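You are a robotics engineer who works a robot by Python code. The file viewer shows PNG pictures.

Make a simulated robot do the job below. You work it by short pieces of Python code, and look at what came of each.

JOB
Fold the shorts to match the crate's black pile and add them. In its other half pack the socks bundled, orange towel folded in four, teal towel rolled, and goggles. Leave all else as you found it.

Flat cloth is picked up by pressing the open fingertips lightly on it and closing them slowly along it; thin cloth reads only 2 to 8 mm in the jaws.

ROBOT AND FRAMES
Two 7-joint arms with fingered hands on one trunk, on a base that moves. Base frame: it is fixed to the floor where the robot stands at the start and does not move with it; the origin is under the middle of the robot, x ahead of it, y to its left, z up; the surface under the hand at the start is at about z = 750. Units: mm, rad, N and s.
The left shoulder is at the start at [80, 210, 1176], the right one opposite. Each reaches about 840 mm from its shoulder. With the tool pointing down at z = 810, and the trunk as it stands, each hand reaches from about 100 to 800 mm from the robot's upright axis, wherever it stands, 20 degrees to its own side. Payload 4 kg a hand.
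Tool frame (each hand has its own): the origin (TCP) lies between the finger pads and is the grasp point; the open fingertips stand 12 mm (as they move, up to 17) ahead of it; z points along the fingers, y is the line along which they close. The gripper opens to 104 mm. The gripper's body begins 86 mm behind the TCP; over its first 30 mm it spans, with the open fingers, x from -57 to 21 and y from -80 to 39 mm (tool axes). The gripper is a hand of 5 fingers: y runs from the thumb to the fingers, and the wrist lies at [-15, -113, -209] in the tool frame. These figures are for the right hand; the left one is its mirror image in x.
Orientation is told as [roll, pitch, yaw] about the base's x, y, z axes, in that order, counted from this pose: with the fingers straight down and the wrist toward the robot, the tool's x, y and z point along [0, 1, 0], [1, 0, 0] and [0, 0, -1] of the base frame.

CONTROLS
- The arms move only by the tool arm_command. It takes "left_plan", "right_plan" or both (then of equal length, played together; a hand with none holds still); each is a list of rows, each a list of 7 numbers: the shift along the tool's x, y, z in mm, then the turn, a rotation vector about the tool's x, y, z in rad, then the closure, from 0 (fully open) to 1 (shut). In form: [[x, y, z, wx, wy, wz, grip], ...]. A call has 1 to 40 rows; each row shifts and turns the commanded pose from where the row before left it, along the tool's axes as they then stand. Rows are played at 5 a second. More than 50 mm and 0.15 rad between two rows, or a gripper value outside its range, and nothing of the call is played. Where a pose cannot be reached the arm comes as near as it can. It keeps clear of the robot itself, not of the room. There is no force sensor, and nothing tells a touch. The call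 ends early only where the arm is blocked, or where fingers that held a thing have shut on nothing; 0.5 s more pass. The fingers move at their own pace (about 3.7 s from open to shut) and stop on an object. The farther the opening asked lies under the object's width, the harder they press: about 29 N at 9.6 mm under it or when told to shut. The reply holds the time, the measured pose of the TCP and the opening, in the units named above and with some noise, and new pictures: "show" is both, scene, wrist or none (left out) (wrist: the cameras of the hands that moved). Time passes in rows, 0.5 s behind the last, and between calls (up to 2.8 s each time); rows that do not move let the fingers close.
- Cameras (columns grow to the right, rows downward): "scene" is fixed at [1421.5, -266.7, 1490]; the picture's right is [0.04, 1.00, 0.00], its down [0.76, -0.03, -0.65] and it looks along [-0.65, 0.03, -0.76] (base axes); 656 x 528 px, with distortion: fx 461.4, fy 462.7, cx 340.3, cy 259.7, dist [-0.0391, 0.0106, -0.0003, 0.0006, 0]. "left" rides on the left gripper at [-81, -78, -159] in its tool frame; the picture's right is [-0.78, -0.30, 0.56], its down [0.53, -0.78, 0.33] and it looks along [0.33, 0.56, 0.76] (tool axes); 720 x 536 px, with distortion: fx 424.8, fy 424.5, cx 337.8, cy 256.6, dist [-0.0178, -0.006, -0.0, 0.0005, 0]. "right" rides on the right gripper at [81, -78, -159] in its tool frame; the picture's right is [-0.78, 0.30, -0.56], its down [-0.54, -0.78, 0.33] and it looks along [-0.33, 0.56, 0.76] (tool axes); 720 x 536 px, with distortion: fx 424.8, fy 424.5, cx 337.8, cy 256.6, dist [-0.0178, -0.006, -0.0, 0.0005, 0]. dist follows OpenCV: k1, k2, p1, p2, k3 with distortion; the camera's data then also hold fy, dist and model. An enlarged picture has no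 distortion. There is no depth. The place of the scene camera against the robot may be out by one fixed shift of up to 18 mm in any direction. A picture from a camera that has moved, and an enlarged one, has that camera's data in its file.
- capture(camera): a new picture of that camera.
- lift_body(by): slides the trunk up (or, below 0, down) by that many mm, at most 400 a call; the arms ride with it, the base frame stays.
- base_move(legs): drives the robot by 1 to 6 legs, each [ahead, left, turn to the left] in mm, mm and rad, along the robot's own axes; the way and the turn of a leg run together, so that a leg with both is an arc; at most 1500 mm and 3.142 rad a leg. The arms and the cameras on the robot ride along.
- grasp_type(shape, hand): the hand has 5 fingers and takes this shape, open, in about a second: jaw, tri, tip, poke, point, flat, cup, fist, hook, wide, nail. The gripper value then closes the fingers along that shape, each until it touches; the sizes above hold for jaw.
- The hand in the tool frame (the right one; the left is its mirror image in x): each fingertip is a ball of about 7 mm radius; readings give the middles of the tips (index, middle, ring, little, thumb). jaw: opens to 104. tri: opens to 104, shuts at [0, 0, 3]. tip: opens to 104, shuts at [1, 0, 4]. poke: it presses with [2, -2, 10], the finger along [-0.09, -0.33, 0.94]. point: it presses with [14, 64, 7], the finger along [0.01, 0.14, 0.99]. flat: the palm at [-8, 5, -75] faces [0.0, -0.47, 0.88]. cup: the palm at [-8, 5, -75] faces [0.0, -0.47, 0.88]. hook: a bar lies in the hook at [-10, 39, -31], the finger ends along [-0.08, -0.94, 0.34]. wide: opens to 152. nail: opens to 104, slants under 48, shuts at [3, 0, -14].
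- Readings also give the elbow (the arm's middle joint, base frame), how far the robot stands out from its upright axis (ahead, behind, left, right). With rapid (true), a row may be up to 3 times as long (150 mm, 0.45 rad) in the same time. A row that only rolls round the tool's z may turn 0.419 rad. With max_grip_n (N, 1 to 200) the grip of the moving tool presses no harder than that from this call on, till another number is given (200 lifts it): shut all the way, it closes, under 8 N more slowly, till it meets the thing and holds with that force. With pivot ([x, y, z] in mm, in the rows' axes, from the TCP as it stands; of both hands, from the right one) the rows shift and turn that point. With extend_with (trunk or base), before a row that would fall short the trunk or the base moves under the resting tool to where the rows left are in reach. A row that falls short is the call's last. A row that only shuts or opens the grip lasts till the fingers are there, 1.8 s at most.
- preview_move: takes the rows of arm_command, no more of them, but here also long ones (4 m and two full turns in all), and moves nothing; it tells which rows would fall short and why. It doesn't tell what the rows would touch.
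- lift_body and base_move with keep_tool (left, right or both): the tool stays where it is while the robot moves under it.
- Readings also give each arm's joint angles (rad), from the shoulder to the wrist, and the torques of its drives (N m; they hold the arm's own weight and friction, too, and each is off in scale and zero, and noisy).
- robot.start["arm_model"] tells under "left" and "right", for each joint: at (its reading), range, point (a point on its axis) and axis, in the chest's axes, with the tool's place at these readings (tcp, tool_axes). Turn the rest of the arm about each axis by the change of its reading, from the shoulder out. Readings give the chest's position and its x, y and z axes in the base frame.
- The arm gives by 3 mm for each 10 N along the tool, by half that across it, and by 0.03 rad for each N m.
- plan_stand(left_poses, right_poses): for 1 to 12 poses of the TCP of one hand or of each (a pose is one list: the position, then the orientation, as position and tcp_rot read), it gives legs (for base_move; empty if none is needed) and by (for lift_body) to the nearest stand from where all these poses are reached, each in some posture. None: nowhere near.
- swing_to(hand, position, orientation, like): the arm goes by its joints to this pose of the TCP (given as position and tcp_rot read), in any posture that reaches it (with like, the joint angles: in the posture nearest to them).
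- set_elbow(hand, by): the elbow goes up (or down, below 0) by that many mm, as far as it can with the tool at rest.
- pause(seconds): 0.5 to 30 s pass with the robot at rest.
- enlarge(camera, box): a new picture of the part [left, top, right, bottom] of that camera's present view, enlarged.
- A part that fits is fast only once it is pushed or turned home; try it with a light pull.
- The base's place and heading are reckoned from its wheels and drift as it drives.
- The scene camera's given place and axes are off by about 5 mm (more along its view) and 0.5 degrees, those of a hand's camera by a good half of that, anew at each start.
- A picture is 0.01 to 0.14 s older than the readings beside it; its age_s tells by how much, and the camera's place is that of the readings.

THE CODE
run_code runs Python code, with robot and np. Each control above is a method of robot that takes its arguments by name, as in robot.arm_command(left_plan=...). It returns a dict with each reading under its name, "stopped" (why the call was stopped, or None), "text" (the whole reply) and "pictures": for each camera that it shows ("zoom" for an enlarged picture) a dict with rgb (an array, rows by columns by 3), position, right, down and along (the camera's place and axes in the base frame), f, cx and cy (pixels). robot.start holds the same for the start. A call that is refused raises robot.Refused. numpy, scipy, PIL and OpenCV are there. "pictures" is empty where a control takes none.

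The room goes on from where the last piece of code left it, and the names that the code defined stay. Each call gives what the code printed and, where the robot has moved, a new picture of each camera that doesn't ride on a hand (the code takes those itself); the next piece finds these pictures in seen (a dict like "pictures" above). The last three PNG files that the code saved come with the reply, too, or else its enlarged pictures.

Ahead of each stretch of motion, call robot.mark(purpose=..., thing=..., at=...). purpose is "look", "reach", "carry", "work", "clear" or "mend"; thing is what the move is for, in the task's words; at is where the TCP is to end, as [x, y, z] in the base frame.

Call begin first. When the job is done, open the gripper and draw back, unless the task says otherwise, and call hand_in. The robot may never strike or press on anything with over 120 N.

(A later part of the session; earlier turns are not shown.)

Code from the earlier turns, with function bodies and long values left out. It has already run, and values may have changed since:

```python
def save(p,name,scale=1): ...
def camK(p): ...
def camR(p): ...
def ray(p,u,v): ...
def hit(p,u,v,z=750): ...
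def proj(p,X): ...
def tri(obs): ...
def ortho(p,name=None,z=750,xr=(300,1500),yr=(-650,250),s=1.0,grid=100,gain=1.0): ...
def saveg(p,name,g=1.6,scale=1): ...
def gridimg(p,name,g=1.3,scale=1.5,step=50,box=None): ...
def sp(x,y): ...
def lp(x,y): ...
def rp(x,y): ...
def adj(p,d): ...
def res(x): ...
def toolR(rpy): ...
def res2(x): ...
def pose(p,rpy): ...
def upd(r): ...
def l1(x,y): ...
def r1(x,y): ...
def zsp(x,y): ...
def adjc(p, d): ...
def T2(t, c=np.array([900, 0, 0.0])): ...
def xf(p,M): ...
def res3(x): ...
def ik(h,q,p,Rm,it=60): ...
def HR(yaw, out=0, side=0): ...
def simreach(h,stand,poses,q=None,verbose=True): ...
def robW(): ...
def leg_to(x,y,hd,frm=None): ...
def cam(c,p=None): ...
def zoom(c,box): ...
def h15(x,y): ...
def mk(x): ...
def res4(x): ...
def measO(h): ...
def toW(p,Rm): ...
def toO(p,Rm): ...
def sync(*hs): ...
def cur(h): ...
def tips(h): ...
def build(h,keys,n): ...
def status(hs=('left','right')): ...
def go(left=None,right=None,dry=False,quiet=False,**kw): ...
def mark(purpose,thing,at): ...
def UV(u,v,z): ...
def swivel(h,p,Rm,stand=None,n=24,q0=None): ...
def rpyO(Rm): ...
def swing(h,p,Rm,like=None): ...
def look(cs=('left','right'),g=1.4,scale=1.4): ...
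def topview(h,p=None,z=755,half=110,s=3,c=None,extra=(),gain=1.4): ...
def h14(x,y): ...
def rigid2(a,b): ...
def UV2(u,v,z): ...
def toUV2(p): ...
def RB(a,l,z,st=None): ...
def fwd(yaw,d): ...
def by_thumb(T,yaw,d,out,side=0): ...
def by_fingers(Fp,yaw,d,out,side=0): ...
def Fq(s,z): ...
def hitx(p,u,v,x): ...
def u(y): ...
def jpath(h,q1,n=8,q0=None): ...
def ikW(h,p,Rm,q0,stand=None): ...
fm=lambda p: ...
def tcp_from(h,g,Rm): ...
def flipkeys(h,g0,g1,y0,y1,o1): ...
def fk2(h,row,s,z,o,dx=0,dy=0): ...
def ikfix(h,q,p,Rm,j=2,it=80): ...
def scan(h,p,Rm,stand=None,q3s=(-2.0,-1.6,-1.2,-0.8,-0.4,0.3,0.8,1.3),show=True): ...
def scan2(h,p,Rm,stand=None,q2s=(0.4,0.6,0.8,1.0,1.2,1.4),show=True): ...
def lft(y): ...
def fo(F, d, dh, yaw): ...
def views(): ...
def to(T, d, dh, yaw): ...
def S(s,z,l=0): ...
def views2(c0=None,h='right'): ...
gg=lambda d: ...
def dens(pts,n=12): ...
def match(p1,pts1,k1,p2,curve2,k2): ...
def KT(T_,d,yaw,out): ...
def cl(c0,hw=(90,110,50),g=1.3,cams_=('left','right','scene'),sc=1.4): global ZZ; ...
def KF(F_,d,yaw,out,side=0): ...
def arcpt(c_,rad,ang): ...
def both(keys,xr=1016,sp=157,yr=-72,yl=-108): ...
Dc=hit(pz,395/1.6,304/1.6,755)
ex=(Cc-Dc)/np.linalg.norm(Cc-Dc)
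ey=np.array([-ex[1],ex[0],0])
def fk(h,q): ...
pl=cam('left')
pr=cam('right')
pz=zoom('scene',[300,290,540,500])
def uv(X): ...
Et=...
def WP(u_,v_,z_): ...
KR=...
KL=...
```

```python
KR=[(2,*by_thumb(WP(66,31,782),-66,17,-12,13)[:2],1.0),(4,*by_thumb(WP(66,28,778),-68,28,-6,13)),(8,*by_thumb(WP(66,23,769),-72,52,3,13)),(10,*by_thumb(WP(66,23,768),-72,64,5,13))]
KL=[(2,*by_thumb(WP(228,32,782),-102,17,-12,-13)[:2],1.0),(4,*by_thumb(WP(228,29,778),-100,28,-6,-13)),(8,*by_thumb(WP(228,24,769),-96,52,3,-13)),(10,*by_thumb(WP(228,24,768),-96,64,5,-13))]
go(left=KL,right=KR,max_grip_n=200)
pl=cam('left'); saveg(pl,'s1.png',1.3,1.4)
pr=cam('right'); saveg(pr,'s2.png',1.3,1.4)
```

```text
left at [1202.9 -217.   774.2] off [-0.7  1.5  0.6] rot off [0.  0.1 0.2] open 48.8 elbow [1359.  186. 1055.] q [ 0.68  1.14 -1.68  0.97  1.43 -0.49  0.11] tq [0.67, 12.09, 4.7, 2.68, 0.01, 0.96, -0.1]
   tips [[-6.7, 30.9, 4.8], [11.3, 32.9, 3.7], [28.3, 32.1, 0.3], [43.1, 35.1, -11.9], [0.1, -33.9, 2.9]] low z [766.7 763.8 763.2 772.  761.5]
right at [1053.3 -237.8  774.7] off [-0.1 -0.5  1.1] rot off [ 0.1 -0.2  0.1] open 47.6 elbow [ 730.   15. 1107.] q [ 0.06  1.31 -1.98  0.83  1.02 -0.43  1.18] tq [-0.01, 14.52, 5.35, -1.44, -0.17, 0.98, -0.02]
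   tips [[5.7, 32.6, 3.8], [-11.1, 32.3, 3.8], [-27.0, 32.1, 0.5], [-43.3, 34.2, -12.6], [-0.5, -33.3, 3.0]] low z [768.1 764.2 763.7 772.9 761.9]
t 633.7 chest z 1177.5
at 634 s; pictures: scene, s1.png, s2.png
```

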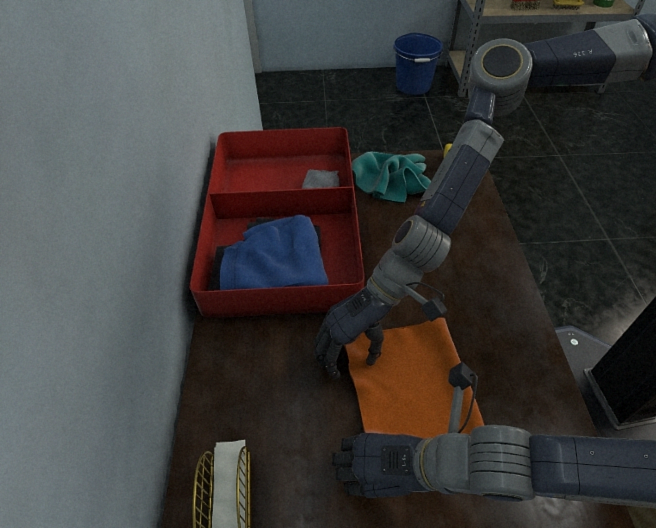

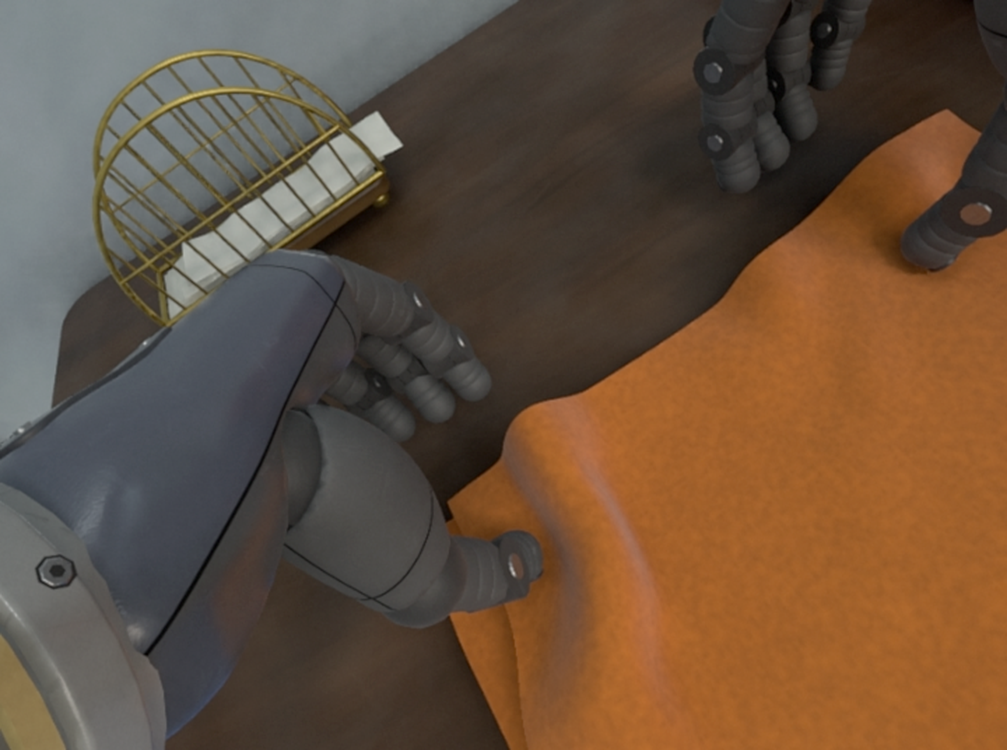

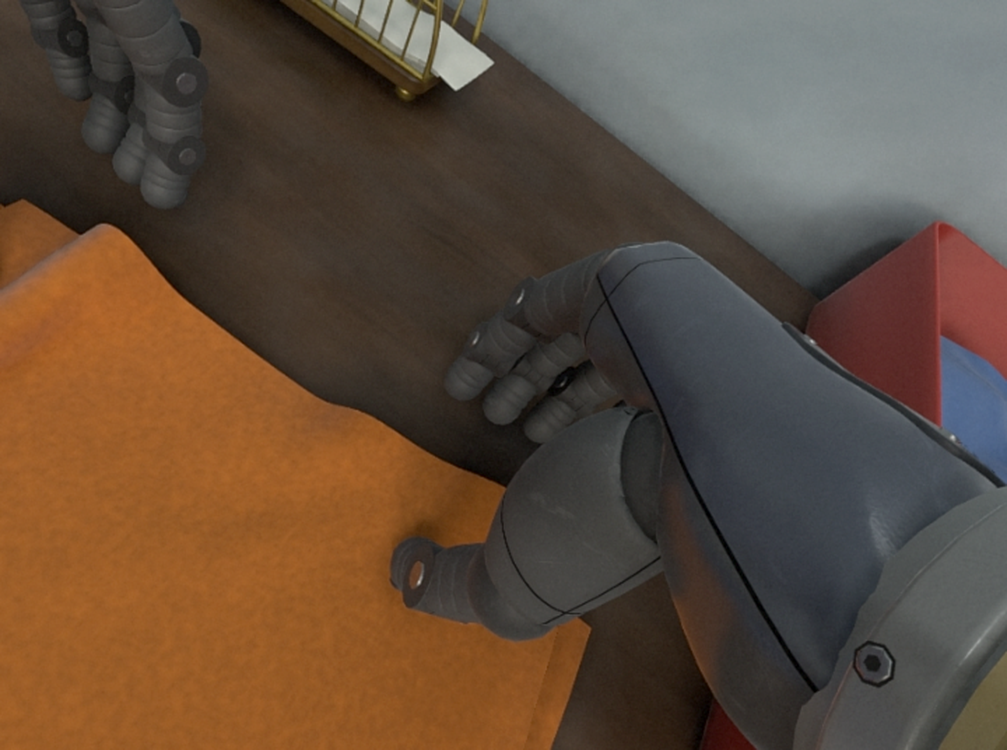

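```python
for nm,q_,z_ in [('B',(447,503),760),('C',(449,521),755),('A',(947,110),760),('side',(515,660),762),('low',(505,745),755)]: print(nm,uv(hit(pl,q_[0]/1.4,q_[1]/1.4,z_)))
for nm,q_,z_ in [('D',(590,626),755),('side',(535,720),760),('edge',(450,465),760),('edge',(250,345),760),('B',(23,200),760)]: print(nm,uv(hit(pr,q_[0]/1.4,q_[1]/1.4,z_)))
KL=[(1,*by_thumb(WP(229,24,765.5),-96,64,5,-13)),(5,*by_thumb(WP(243,21,765.5),-96,64,5,-13))]
KR=[(1,*by_thumb(WP(66,23,765.5),-72,64,5,13)),(5,*by_thumb(WP(66,23,765.5),-72,64,5,13))]
go(left=KL,right=KR)
pl=cam('left'); saveg(pl,'s1.png',1.3,1.4)
```

```text
B [239.8  -9.1 760. ]
C [243.4  -5.6 755. ]
A [ 10.6 -20.1 760. ]
side [243.2  47.5 762. ]
low [258.7  62.9 755. ]
D [  2.5   2.3 755. ]
side [ 12.5  39.  760. ]
edge [ 72.6 -15.8 760. ]
edge [151.8 -10.3 760. ]
B [240.   -6.5 760. ]
left at [1218.7 -218.2  772.3] off [-0.2  1.5  1.2] rot off [0.1 0.1 0.2] open 50.0 elbow [1359.  190. 1051.] q [ 0.69  1.13 -1.64  0.93  1.48 -0.52  0.  ] tq [0.59, 12.36, 4.58, 2.25, -0.1, 0.89, -0.06]
   tips [[-5.9, 32.3, 3.9], [11.3, 32.9, 3.7], [27.5, 32.7, 0.6], [43.1, 35.1, -11.9], [-1.3, -33.2, 3.2]] low z [765.6 761.9 761.2 770.  759.7]
right at [1054.  -238.2  772.4] off [ 0.7 -0.9  1.3] rot off [ 0.1 -0.1  0.1] open 47.9 elbow [ 732.   15. 1105.] q [ 0.06  1.3  -1.98  0.82  1.03 -0.43  1.18] tq [0.3, 14.56, 4.9, -0.98, -0.24, 0.85, -0.02]
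   tips [[5.7, 32.6, 3.8], [-11.1, 32.3, 3.8], [-27.0, 32.1, 0.5], [-43.3, 34.2, -12.6], [-0.5, -33.3, 3.0]] low z [765.7 761.9 761.5 770.7 759.6]
t 635.2 chest z 1177.5
at 635 s; pictures: scene, s1.png
```

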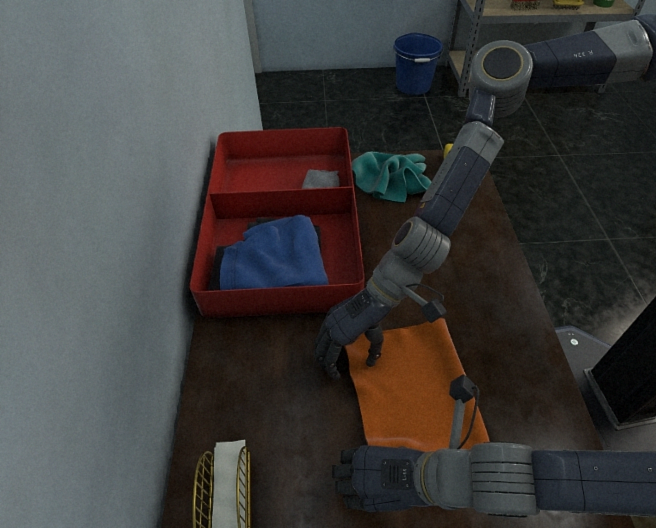

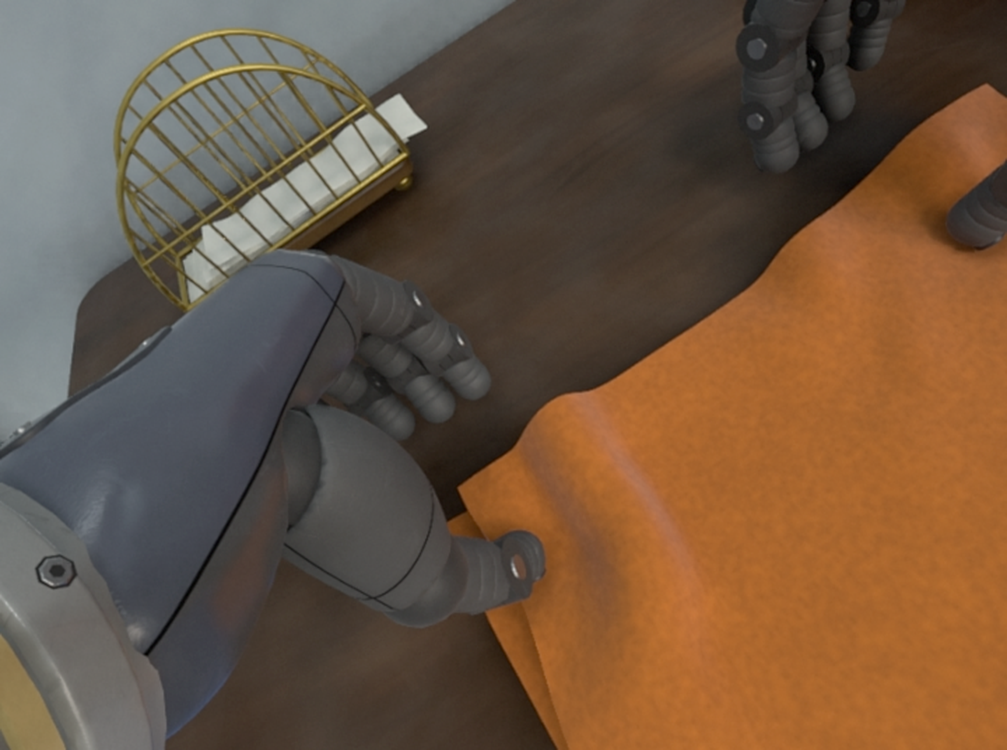

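```python
mark('clear','orange towel',(1130,-200,880))
KR=[(6,WP(50,20,885),HR(-70,8,10),0.55)]
KL=[(6,WP(265,30,885),HR(-104,8,-10),0.55)]
go(left=KL,right=KR)
pl=cam('left'); pr=cam('right'); ps=zoom('scene',[300,290,540,500])
ortho(pl,'s1.png',z=759,xr=(930,1290),yr=(-300,10),s=3,grid=50,gain=1.3)
ortho(pr,'s2.png',z=759,xr=(930,1290),yr=(-300,10),s=3,grid=50,gain=1.3)
saveg(ps,'s3.png',1.3,1.6)
```

```text
left at [1239.9 -175.4  886.2] off [-1.8  1.1  1.2] rot off [0.3 0.2 0. ] open 47.3 elbow [1411.  238. 1102.] q [ 0.94  1.32 -1.61  1.3   1.53 -0.68 -0.03] tq [0.27, 12.08, 5.6, 1.97, 0.03, 1.04, -0.02]
   tips [[-6.4, 29.8, 4.3], [11.4, 30.7, 5.1], [28.0, 30.4, 0.6], [41.9, 33.7, -12.5], [-0.2, -31.1, 3.1]] low z [880.1 876.3 877.7 888.4 872.1]
right at [1029.2 -211.8  885.8] off [-0.1 -0.1  0.8] rot off [-0.   0.  -0.2] open 46.9 elbow [ 674.   12. 1182.] q [ 0.25  1.56 -1.95  1.27  0.93 -0.65  1.34] tq [0.29, 13.05, 7.03, -1.51, -0.39, 0.72, 0.0]
   tips [[6.1, 30.9, 3.7], [-11.2, 31.2, 3.8], [-26.5, 30.7, 0.7], [-42.4, 32.9, -12.3], [-0.2, -32.0, 3.5]] low z [880.5 877.4 877.7 888.  871. ]
t 637.6 chest z 1176.7
at 638 s; pictures: scene, s1.png, s2.png, s3.png
```

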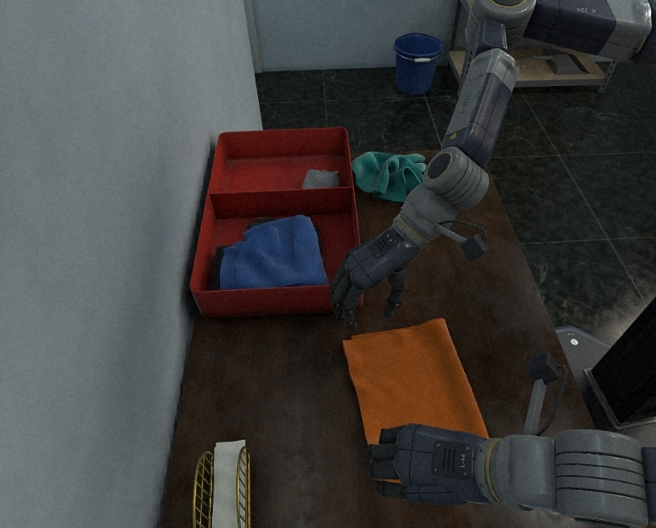

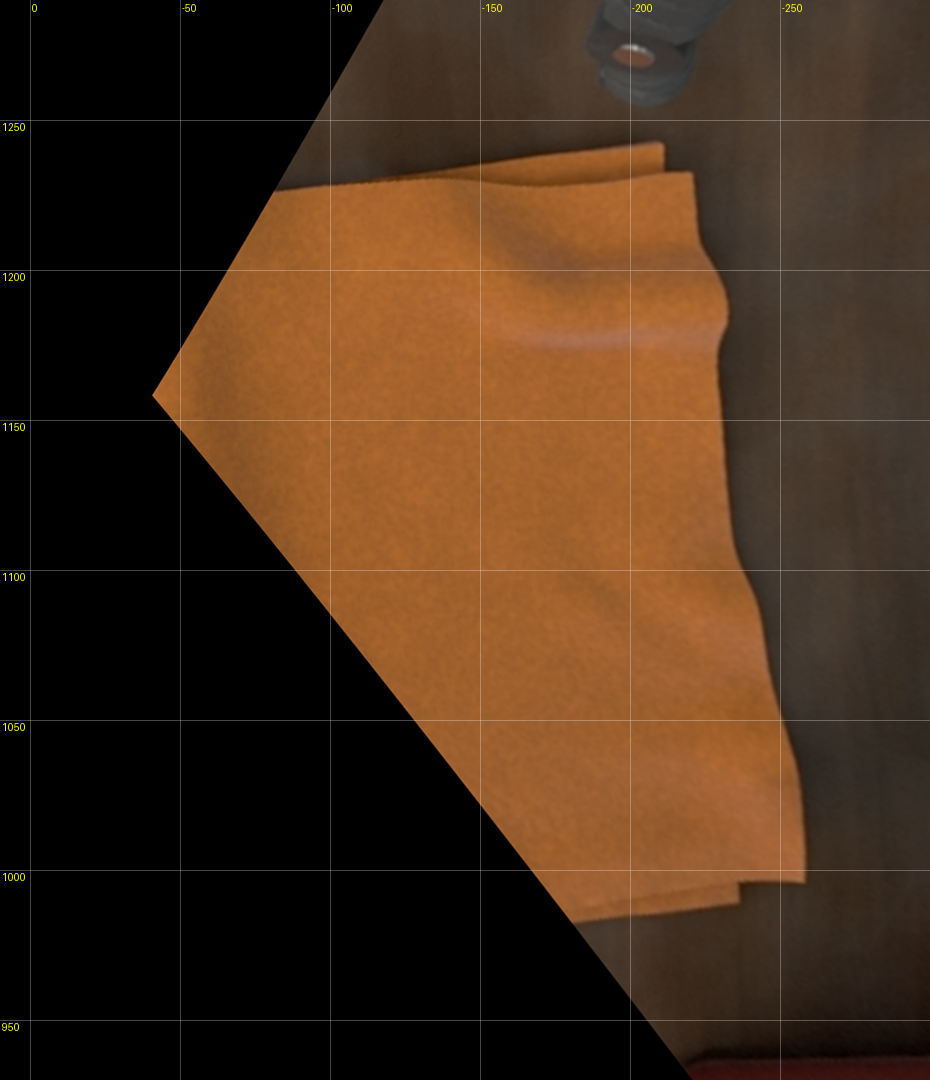

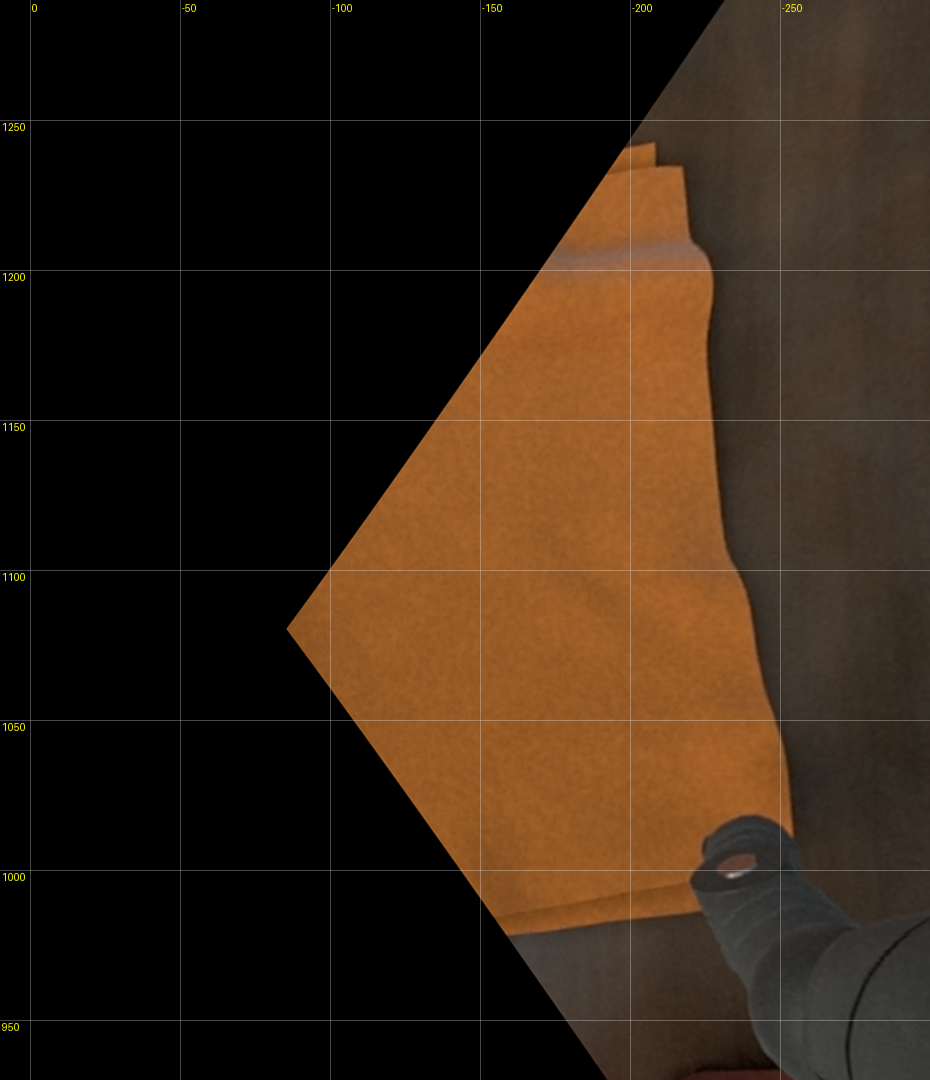

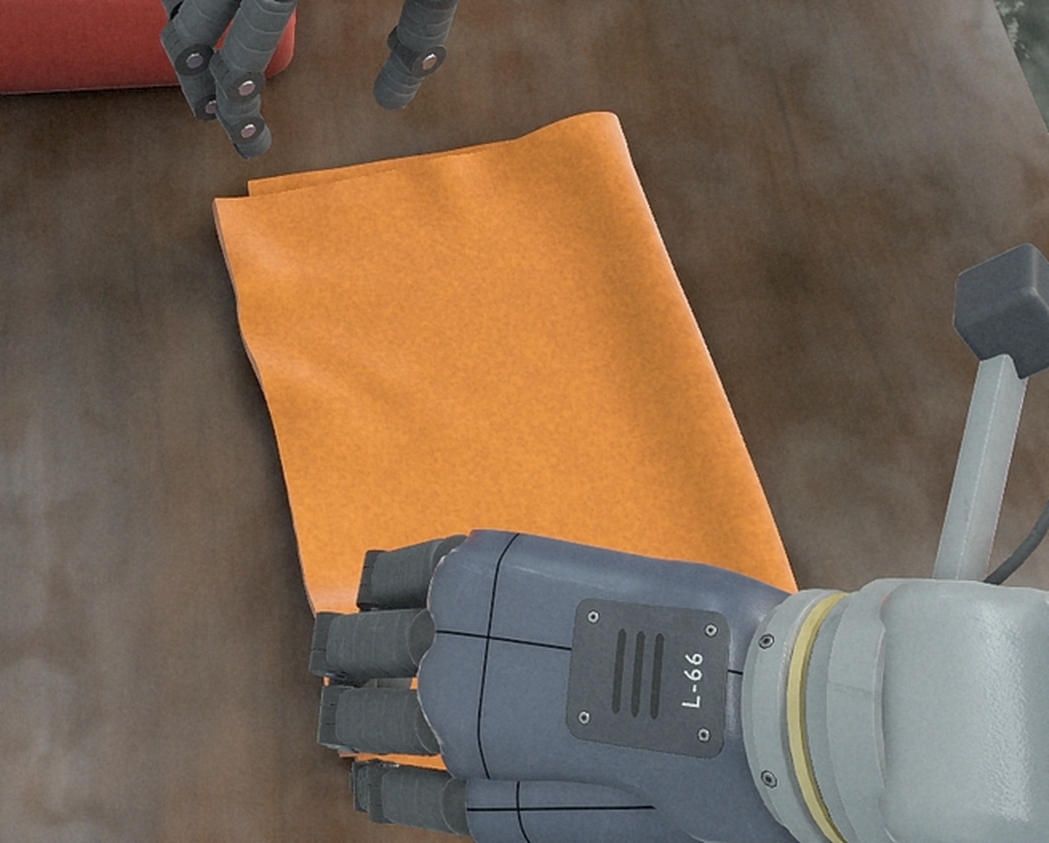

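```python
Dc=np.array([987.5,-236.5,755]); ex=np.array([np.cos(np.radians(6.2)),np.sin(np.radians(6.2)),0]); ey=np.array([-ex[1],ex[0],0])
for q_ in [(250,182),(612,113),(700,335),(795,590),(520,137)]: print(uv(hit(ps,q_[0]/1.6,q_[1]/1.6,762 if q_[0]>600 else 755)))
KL=[(9,WP(140,105,850),HR(-160,0,-3),gg(98)),(13,WP(126,118,790),HR(-173.8,0,0),gg(98))]
KR=[(13,(930,-40,880),HR(-62,22,5),0.5)]
go(left=KL,right=KR,dry=True)
```

```text
[ -2.9   1.9 755. ]
[ -9.3 173.2 762. ]
[104.3 177.3 762. ]
[212.5 178.8 762. ]
[ -7.3 129.7 755. ]
left max step 22.3 rot 0.112
right max step 15.3 rot 0.021
every row is in reach
left fingertips at the last pose, as now bent (base frame): [[1096.0, -91.0, 787.0], [1097.0, -108.0, 787.0], [1100.0, -125.0, 791.0], [1100.0, -139.0, 803.0], [1157.0, -88.0, 788.0]]
right fingertips at the last pose, as now bent (base frame): [[976.0, -57.0, 889.0], [961.0, -65.0, 888.0], [947.0, -72.0, 889.0], [930.0, -78.0, 900.0], [943.0, -8.0, 866.0]]
left model: max err 0.2 lowest elbow [1338.  160. 1054.] last elbow [1338.  160. 1054.] q [ 0.56  1.15 -1.56  1.02  1.84 -1.12 -1.31]
right model: max err 0.0 lowest elbow [ 534.   87. 1123.] last elbow [ 534.   87. 1123.] q [ 0.81  1.35 -2.14  2.11 -0.08 -0.95  1.74]
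at 638 s; pictures: scene
```

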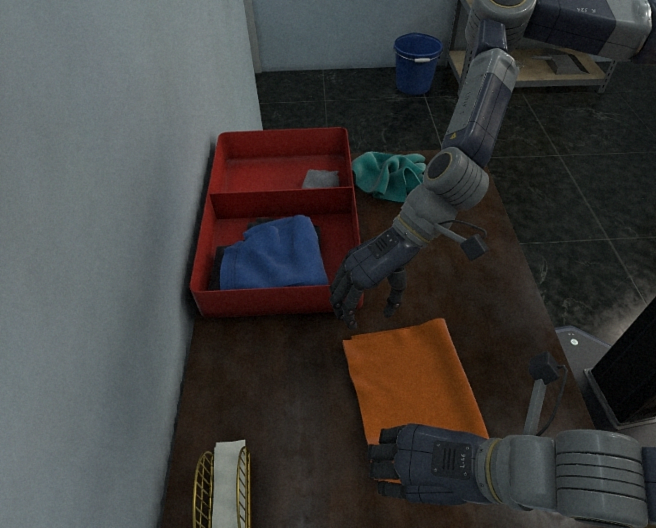

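```python
mark('reach','orange towel',WP(124,118,767))
KL=[(9,WP(138,105,850),HR(-160,0,-3),gg(98)),(13,WP(124,118,785),HR(-173.8,0,0),gg(98)),(16,WP(124,118,766.5),HR(-173.8,0,0),gg(98))]
KR=[(13,(925,-60,875),HR(-40,22,3),0.5),(16,(925,-60,875),HR(-40,22,3),0.5)]
go(left=KL,right=KR)
cl(WP(124,118,765),hw=(330,200,110))
```

```text
left at [1096.2 -104.7  768.7] off [-1.9  1.1  2.2] rot off [0.1 0.1 0.2] open 84.2 elbow [1331.  164. 1044.] q [ 0.55  1.11 -1.57  0.99  1.83 -1.1  -1.34] tq [0.58, 11.05, 4.11, 3.16, 0.47, 0.15, 0.0]
   tips [[-6.7, 49.5, 3.7], [12.1, 49.0, 3.8], [28.3, 48.7, -0.1], [42.1, 45.4, -13.4], [0.0, -49.8, 3.5]] low z [758.1 758.  761.8 775.1 758.1]
right at [925.3 -59.8 875.8] off [0.3 0.2 0.8] rot off [ 0.  -0.1 -0.1] open 50.6 elbow [ 502.  114. 1144.] q [ 0.94  1.42 -2.09  1.94  0.09 -0.33  1.34] tq [0.43, 9.06, 6.76, 3.22, -0.24, 0.47, 0.03]
   tips [[6.4, 31.4, 4.0], [-11.1, 33.0, 3.4], [-28.5, 33.0, 0.5], [-42.9, 34.7, -12.2], [0.5, -34.4, 3.1]] low z [877.2 877.4 879.2 890.8 853.1]
t 641.9 chest z 1177.5
at 642 s; pictures: scene, s1.png, s2.png, s3.png
```

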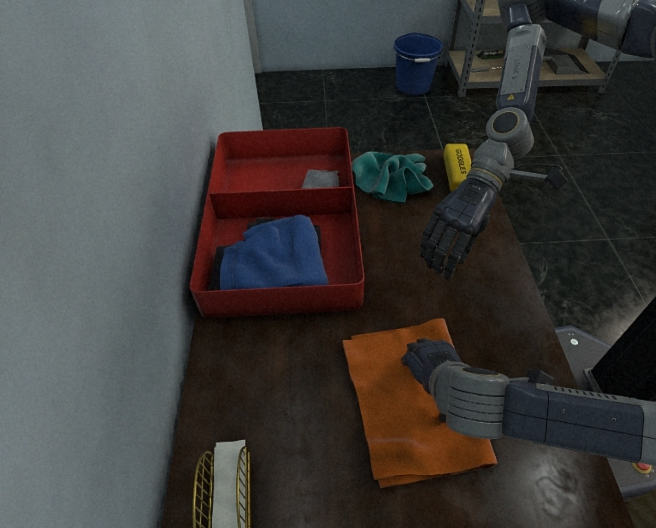

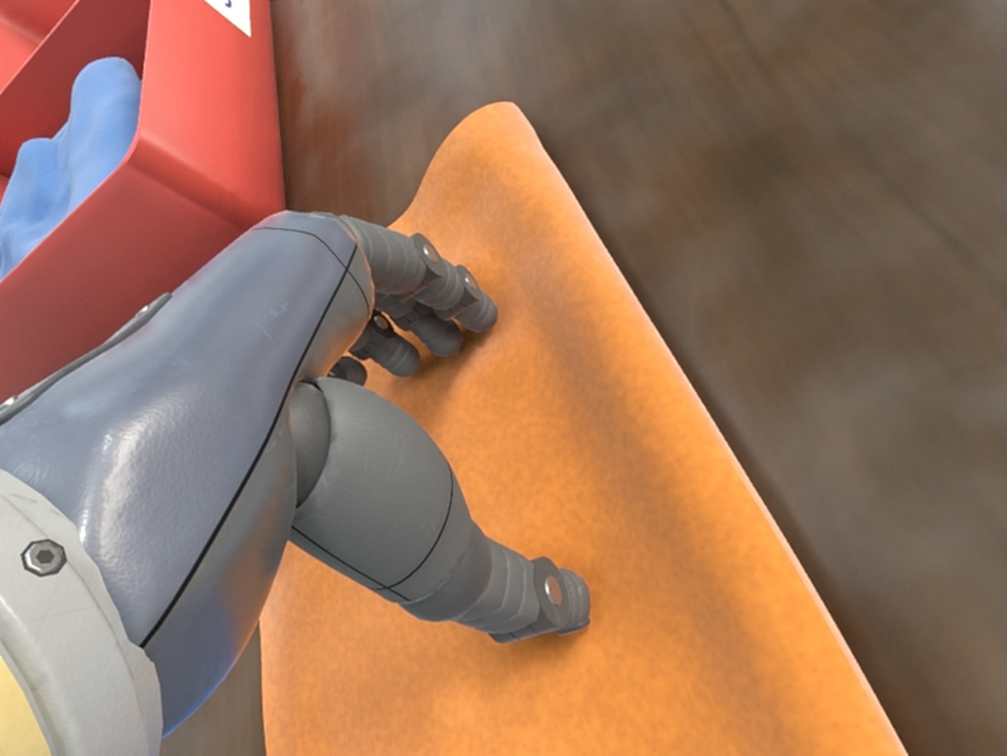

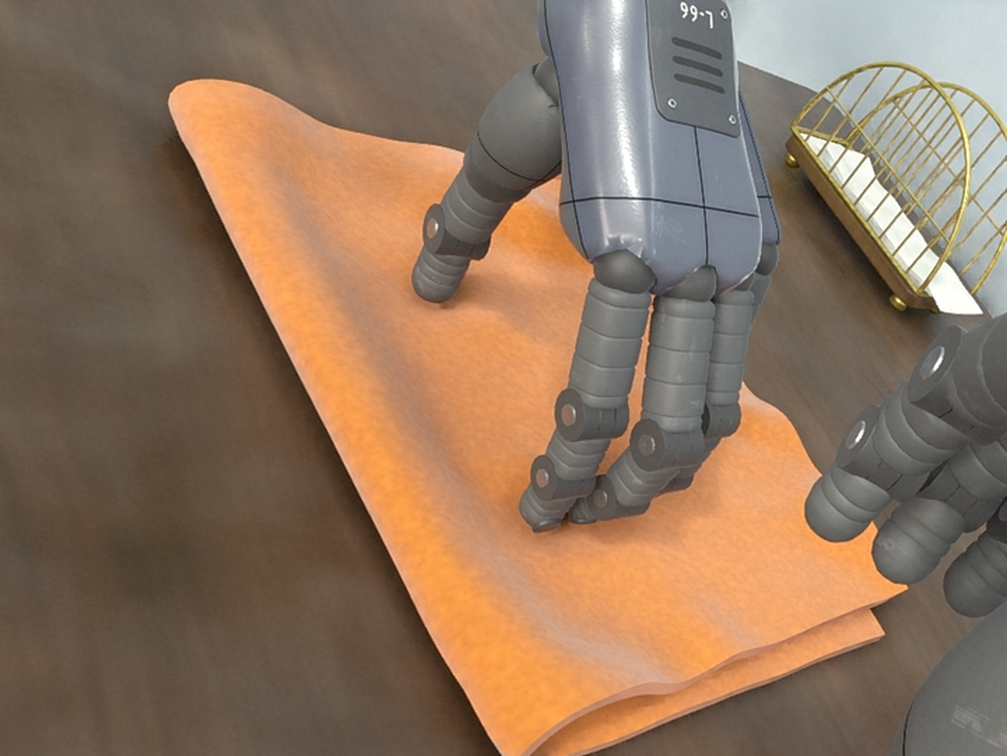

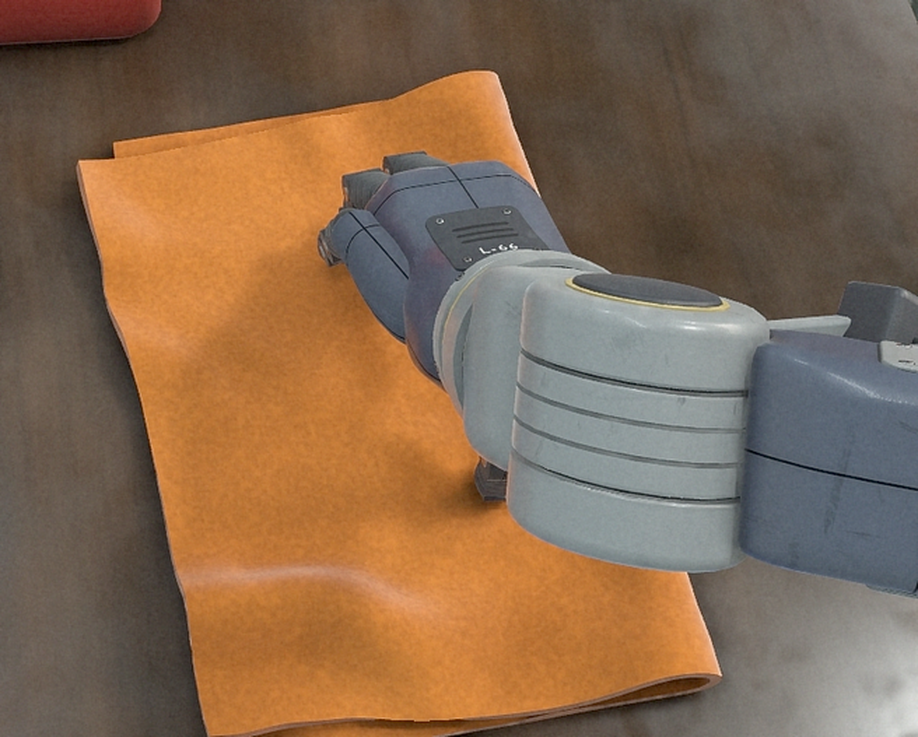

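```python
mark('work','orange towel',WP(124,118,767))
Rq=HR(-173.8,0,0)
KL=[(1,WP(124.5,118,765),Rq,gg(97)),(4,WP(124.5,118,765),Rq,gg(82)),(8,WP(124.5,118,765),Rq,gg(62))]
go(left=KL)
cl(WP(124,118,775),hw=(330,200,110))
```

```text
left at [1095.8 -104.5  767.8] off [-2.8  1.3  2.8] rot off [0.2 0.1 0.2] open 29.3 elbow [1330.  164. 1044.] q [ 0.55  1.11 -1.57  0.98  1.83 -1.1  -1.34] tq [0.56, 11.38, 3.84, 2.48, 0.24, 0.07, -0.01]
   tips [[-6.0, 21.6, 2.8], [10.5, 22.0, 3.4], [27.1, 22.5, 0.0], [43.0, 22.9, -11.8], [-1.7, -6.6, -0.3]] low z [758.1 757.4 760.7 772.5 761.1]
t 645.8 chest z 1177.5
at 646 s; pictures: scene, s1.png, s2.png, s3.png
```

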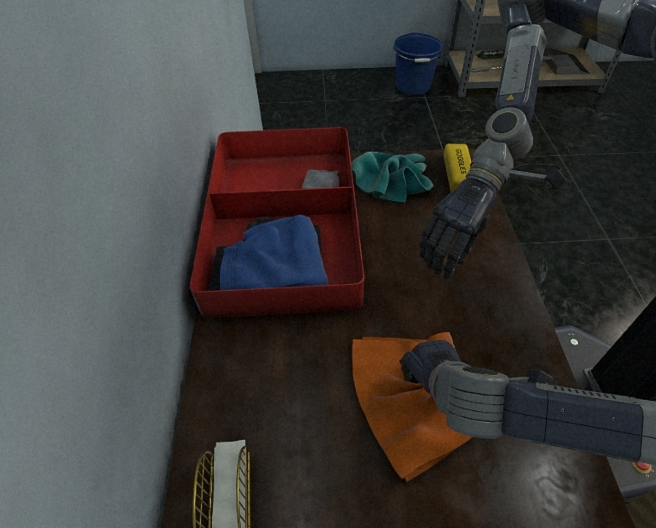

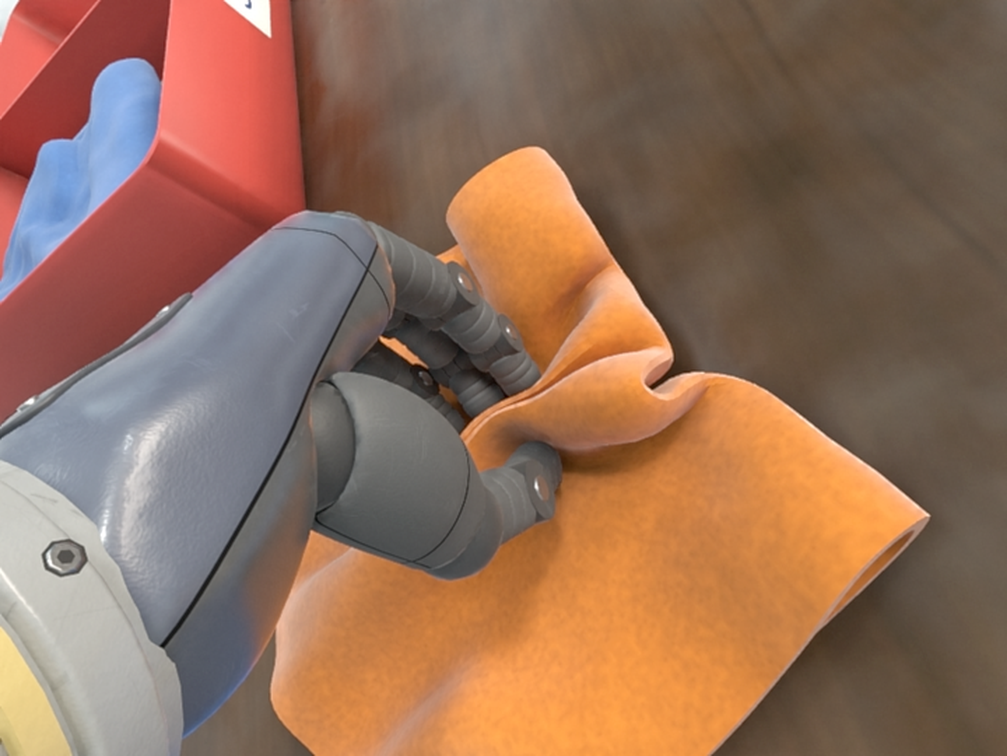

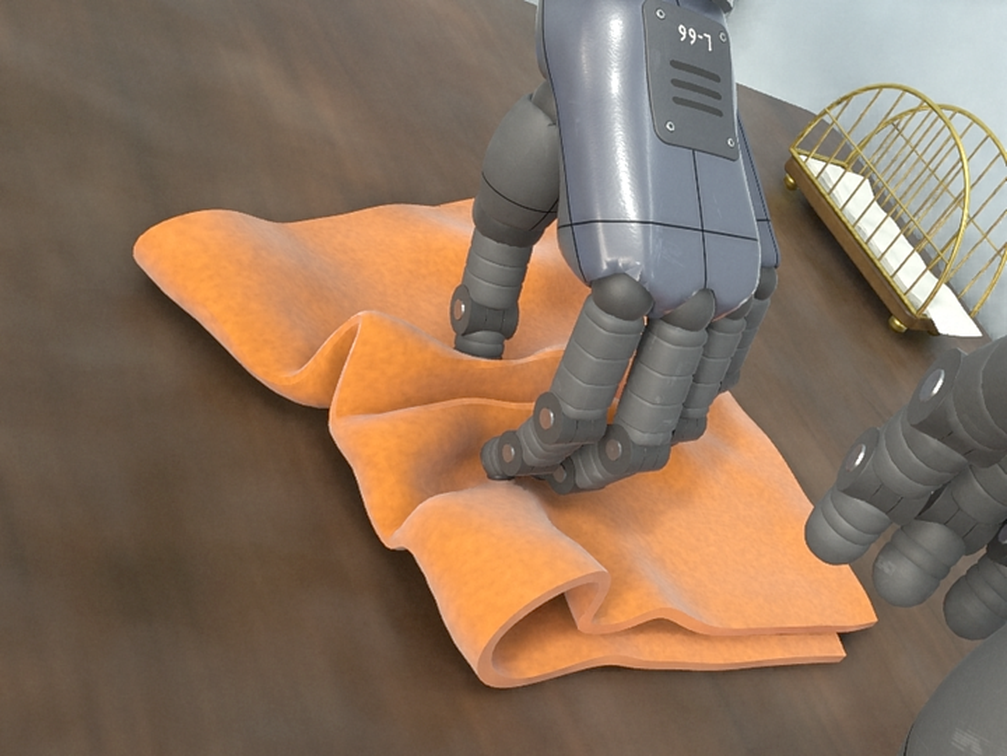

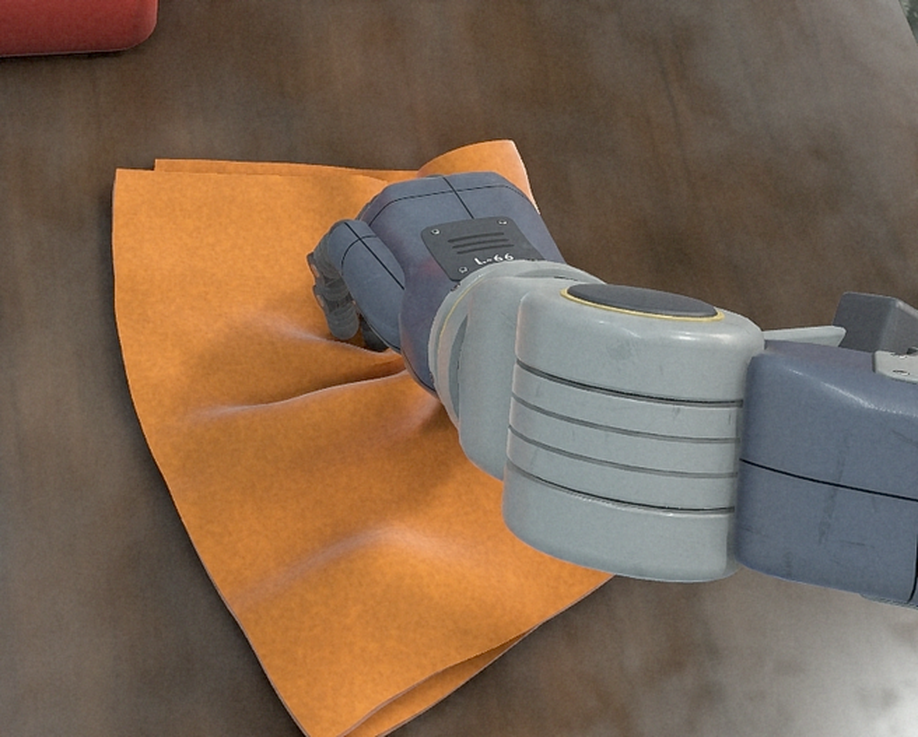

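```python
mark('mend','orange towel',WP(124,118,767))
KL=[(13,WP(124.5,118,765.5),Rq,gg(102)),(15,WP(124.5,118,765.5),Rq,gg(104))]
go(left=KL)
cl(WP(124,118,775),hw=(330,200,110))
```

```text
left at [1096.3 -104.6  768.5] off [-2.3  1.2  3. ] rot off [0.1 0.  0.2] open 91.4 elbow [1330.  164. 1044.] q [ 0.55  1.11 -1.57  0.98  1.83 -1.1  -1.34] tq [0.54, 10.28, 3.52, 2.42, 0.41, 0.1, -0.1]
   tips [[-6.5, 52.4, 5.3], [10.9, 51.4, 3.9], [29.4, 52.6, -1.1], [42.6, 52.7, -16.1], [-0.2, -51.6, 2.7]] low z [756.2 757.6 762.5 777.5 758.8]
t 650.7 chest z 1177.5
at 651 s; pictures: scene, s1.png, s2.png, s3.png
```

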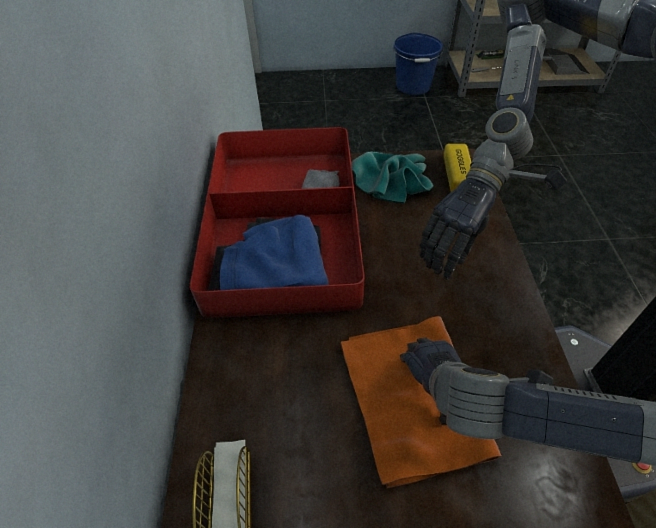

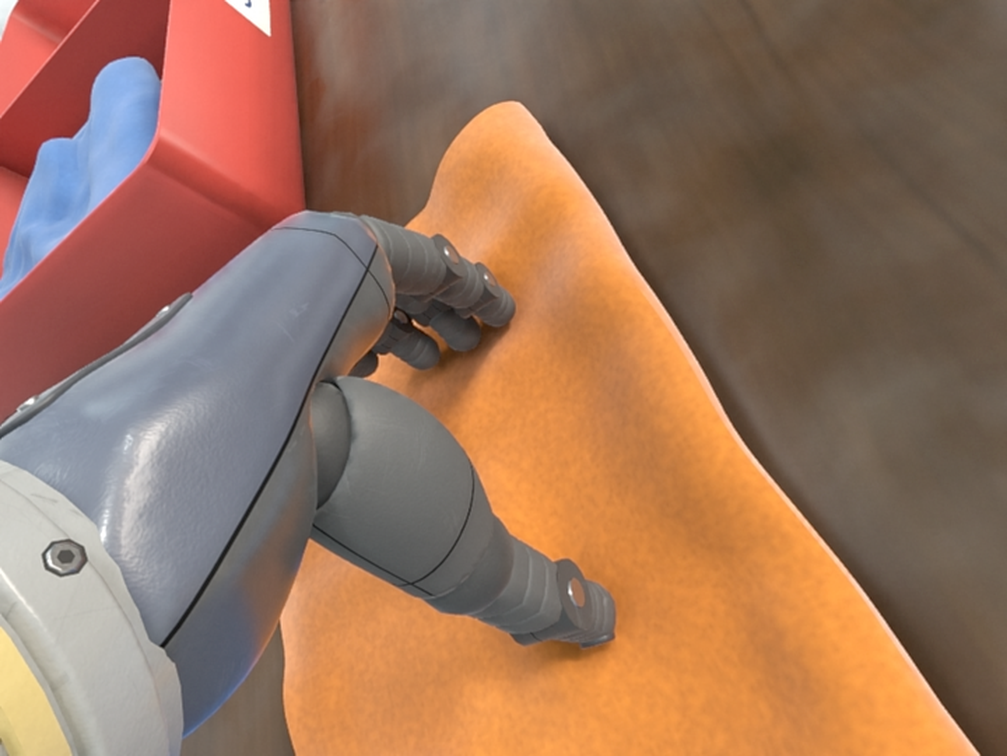

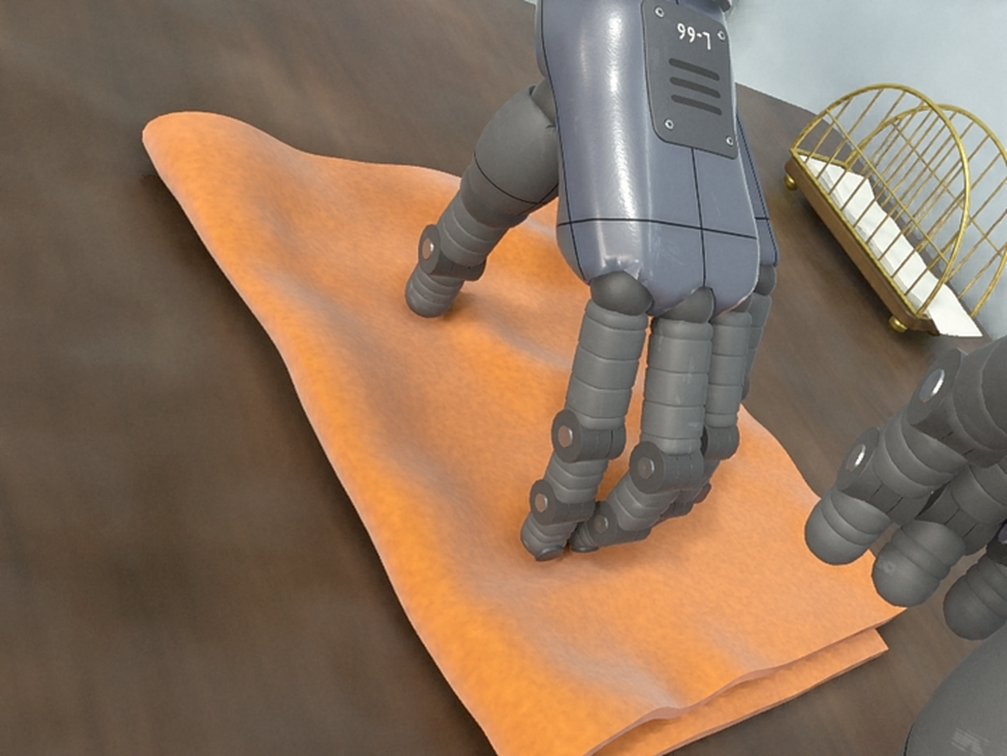

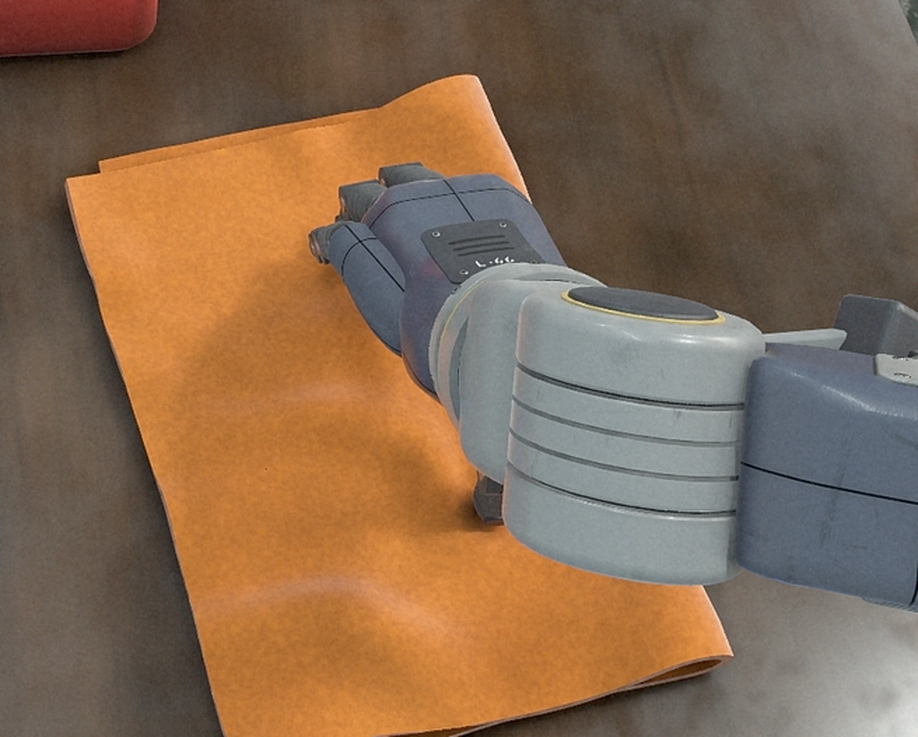

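```python
ps=cam('scene'); pz=zoom('scene',[320,300,540,500])
saveg(pz,'s3.png',1.3,1.6)
ortho(pz,'s1.png',z=757,xr=(930,1290),yr=(-300,10),s=3,grid=50,gain=1.3)
```

```text
at 651 s; pictures: s3.png, s1.png
```

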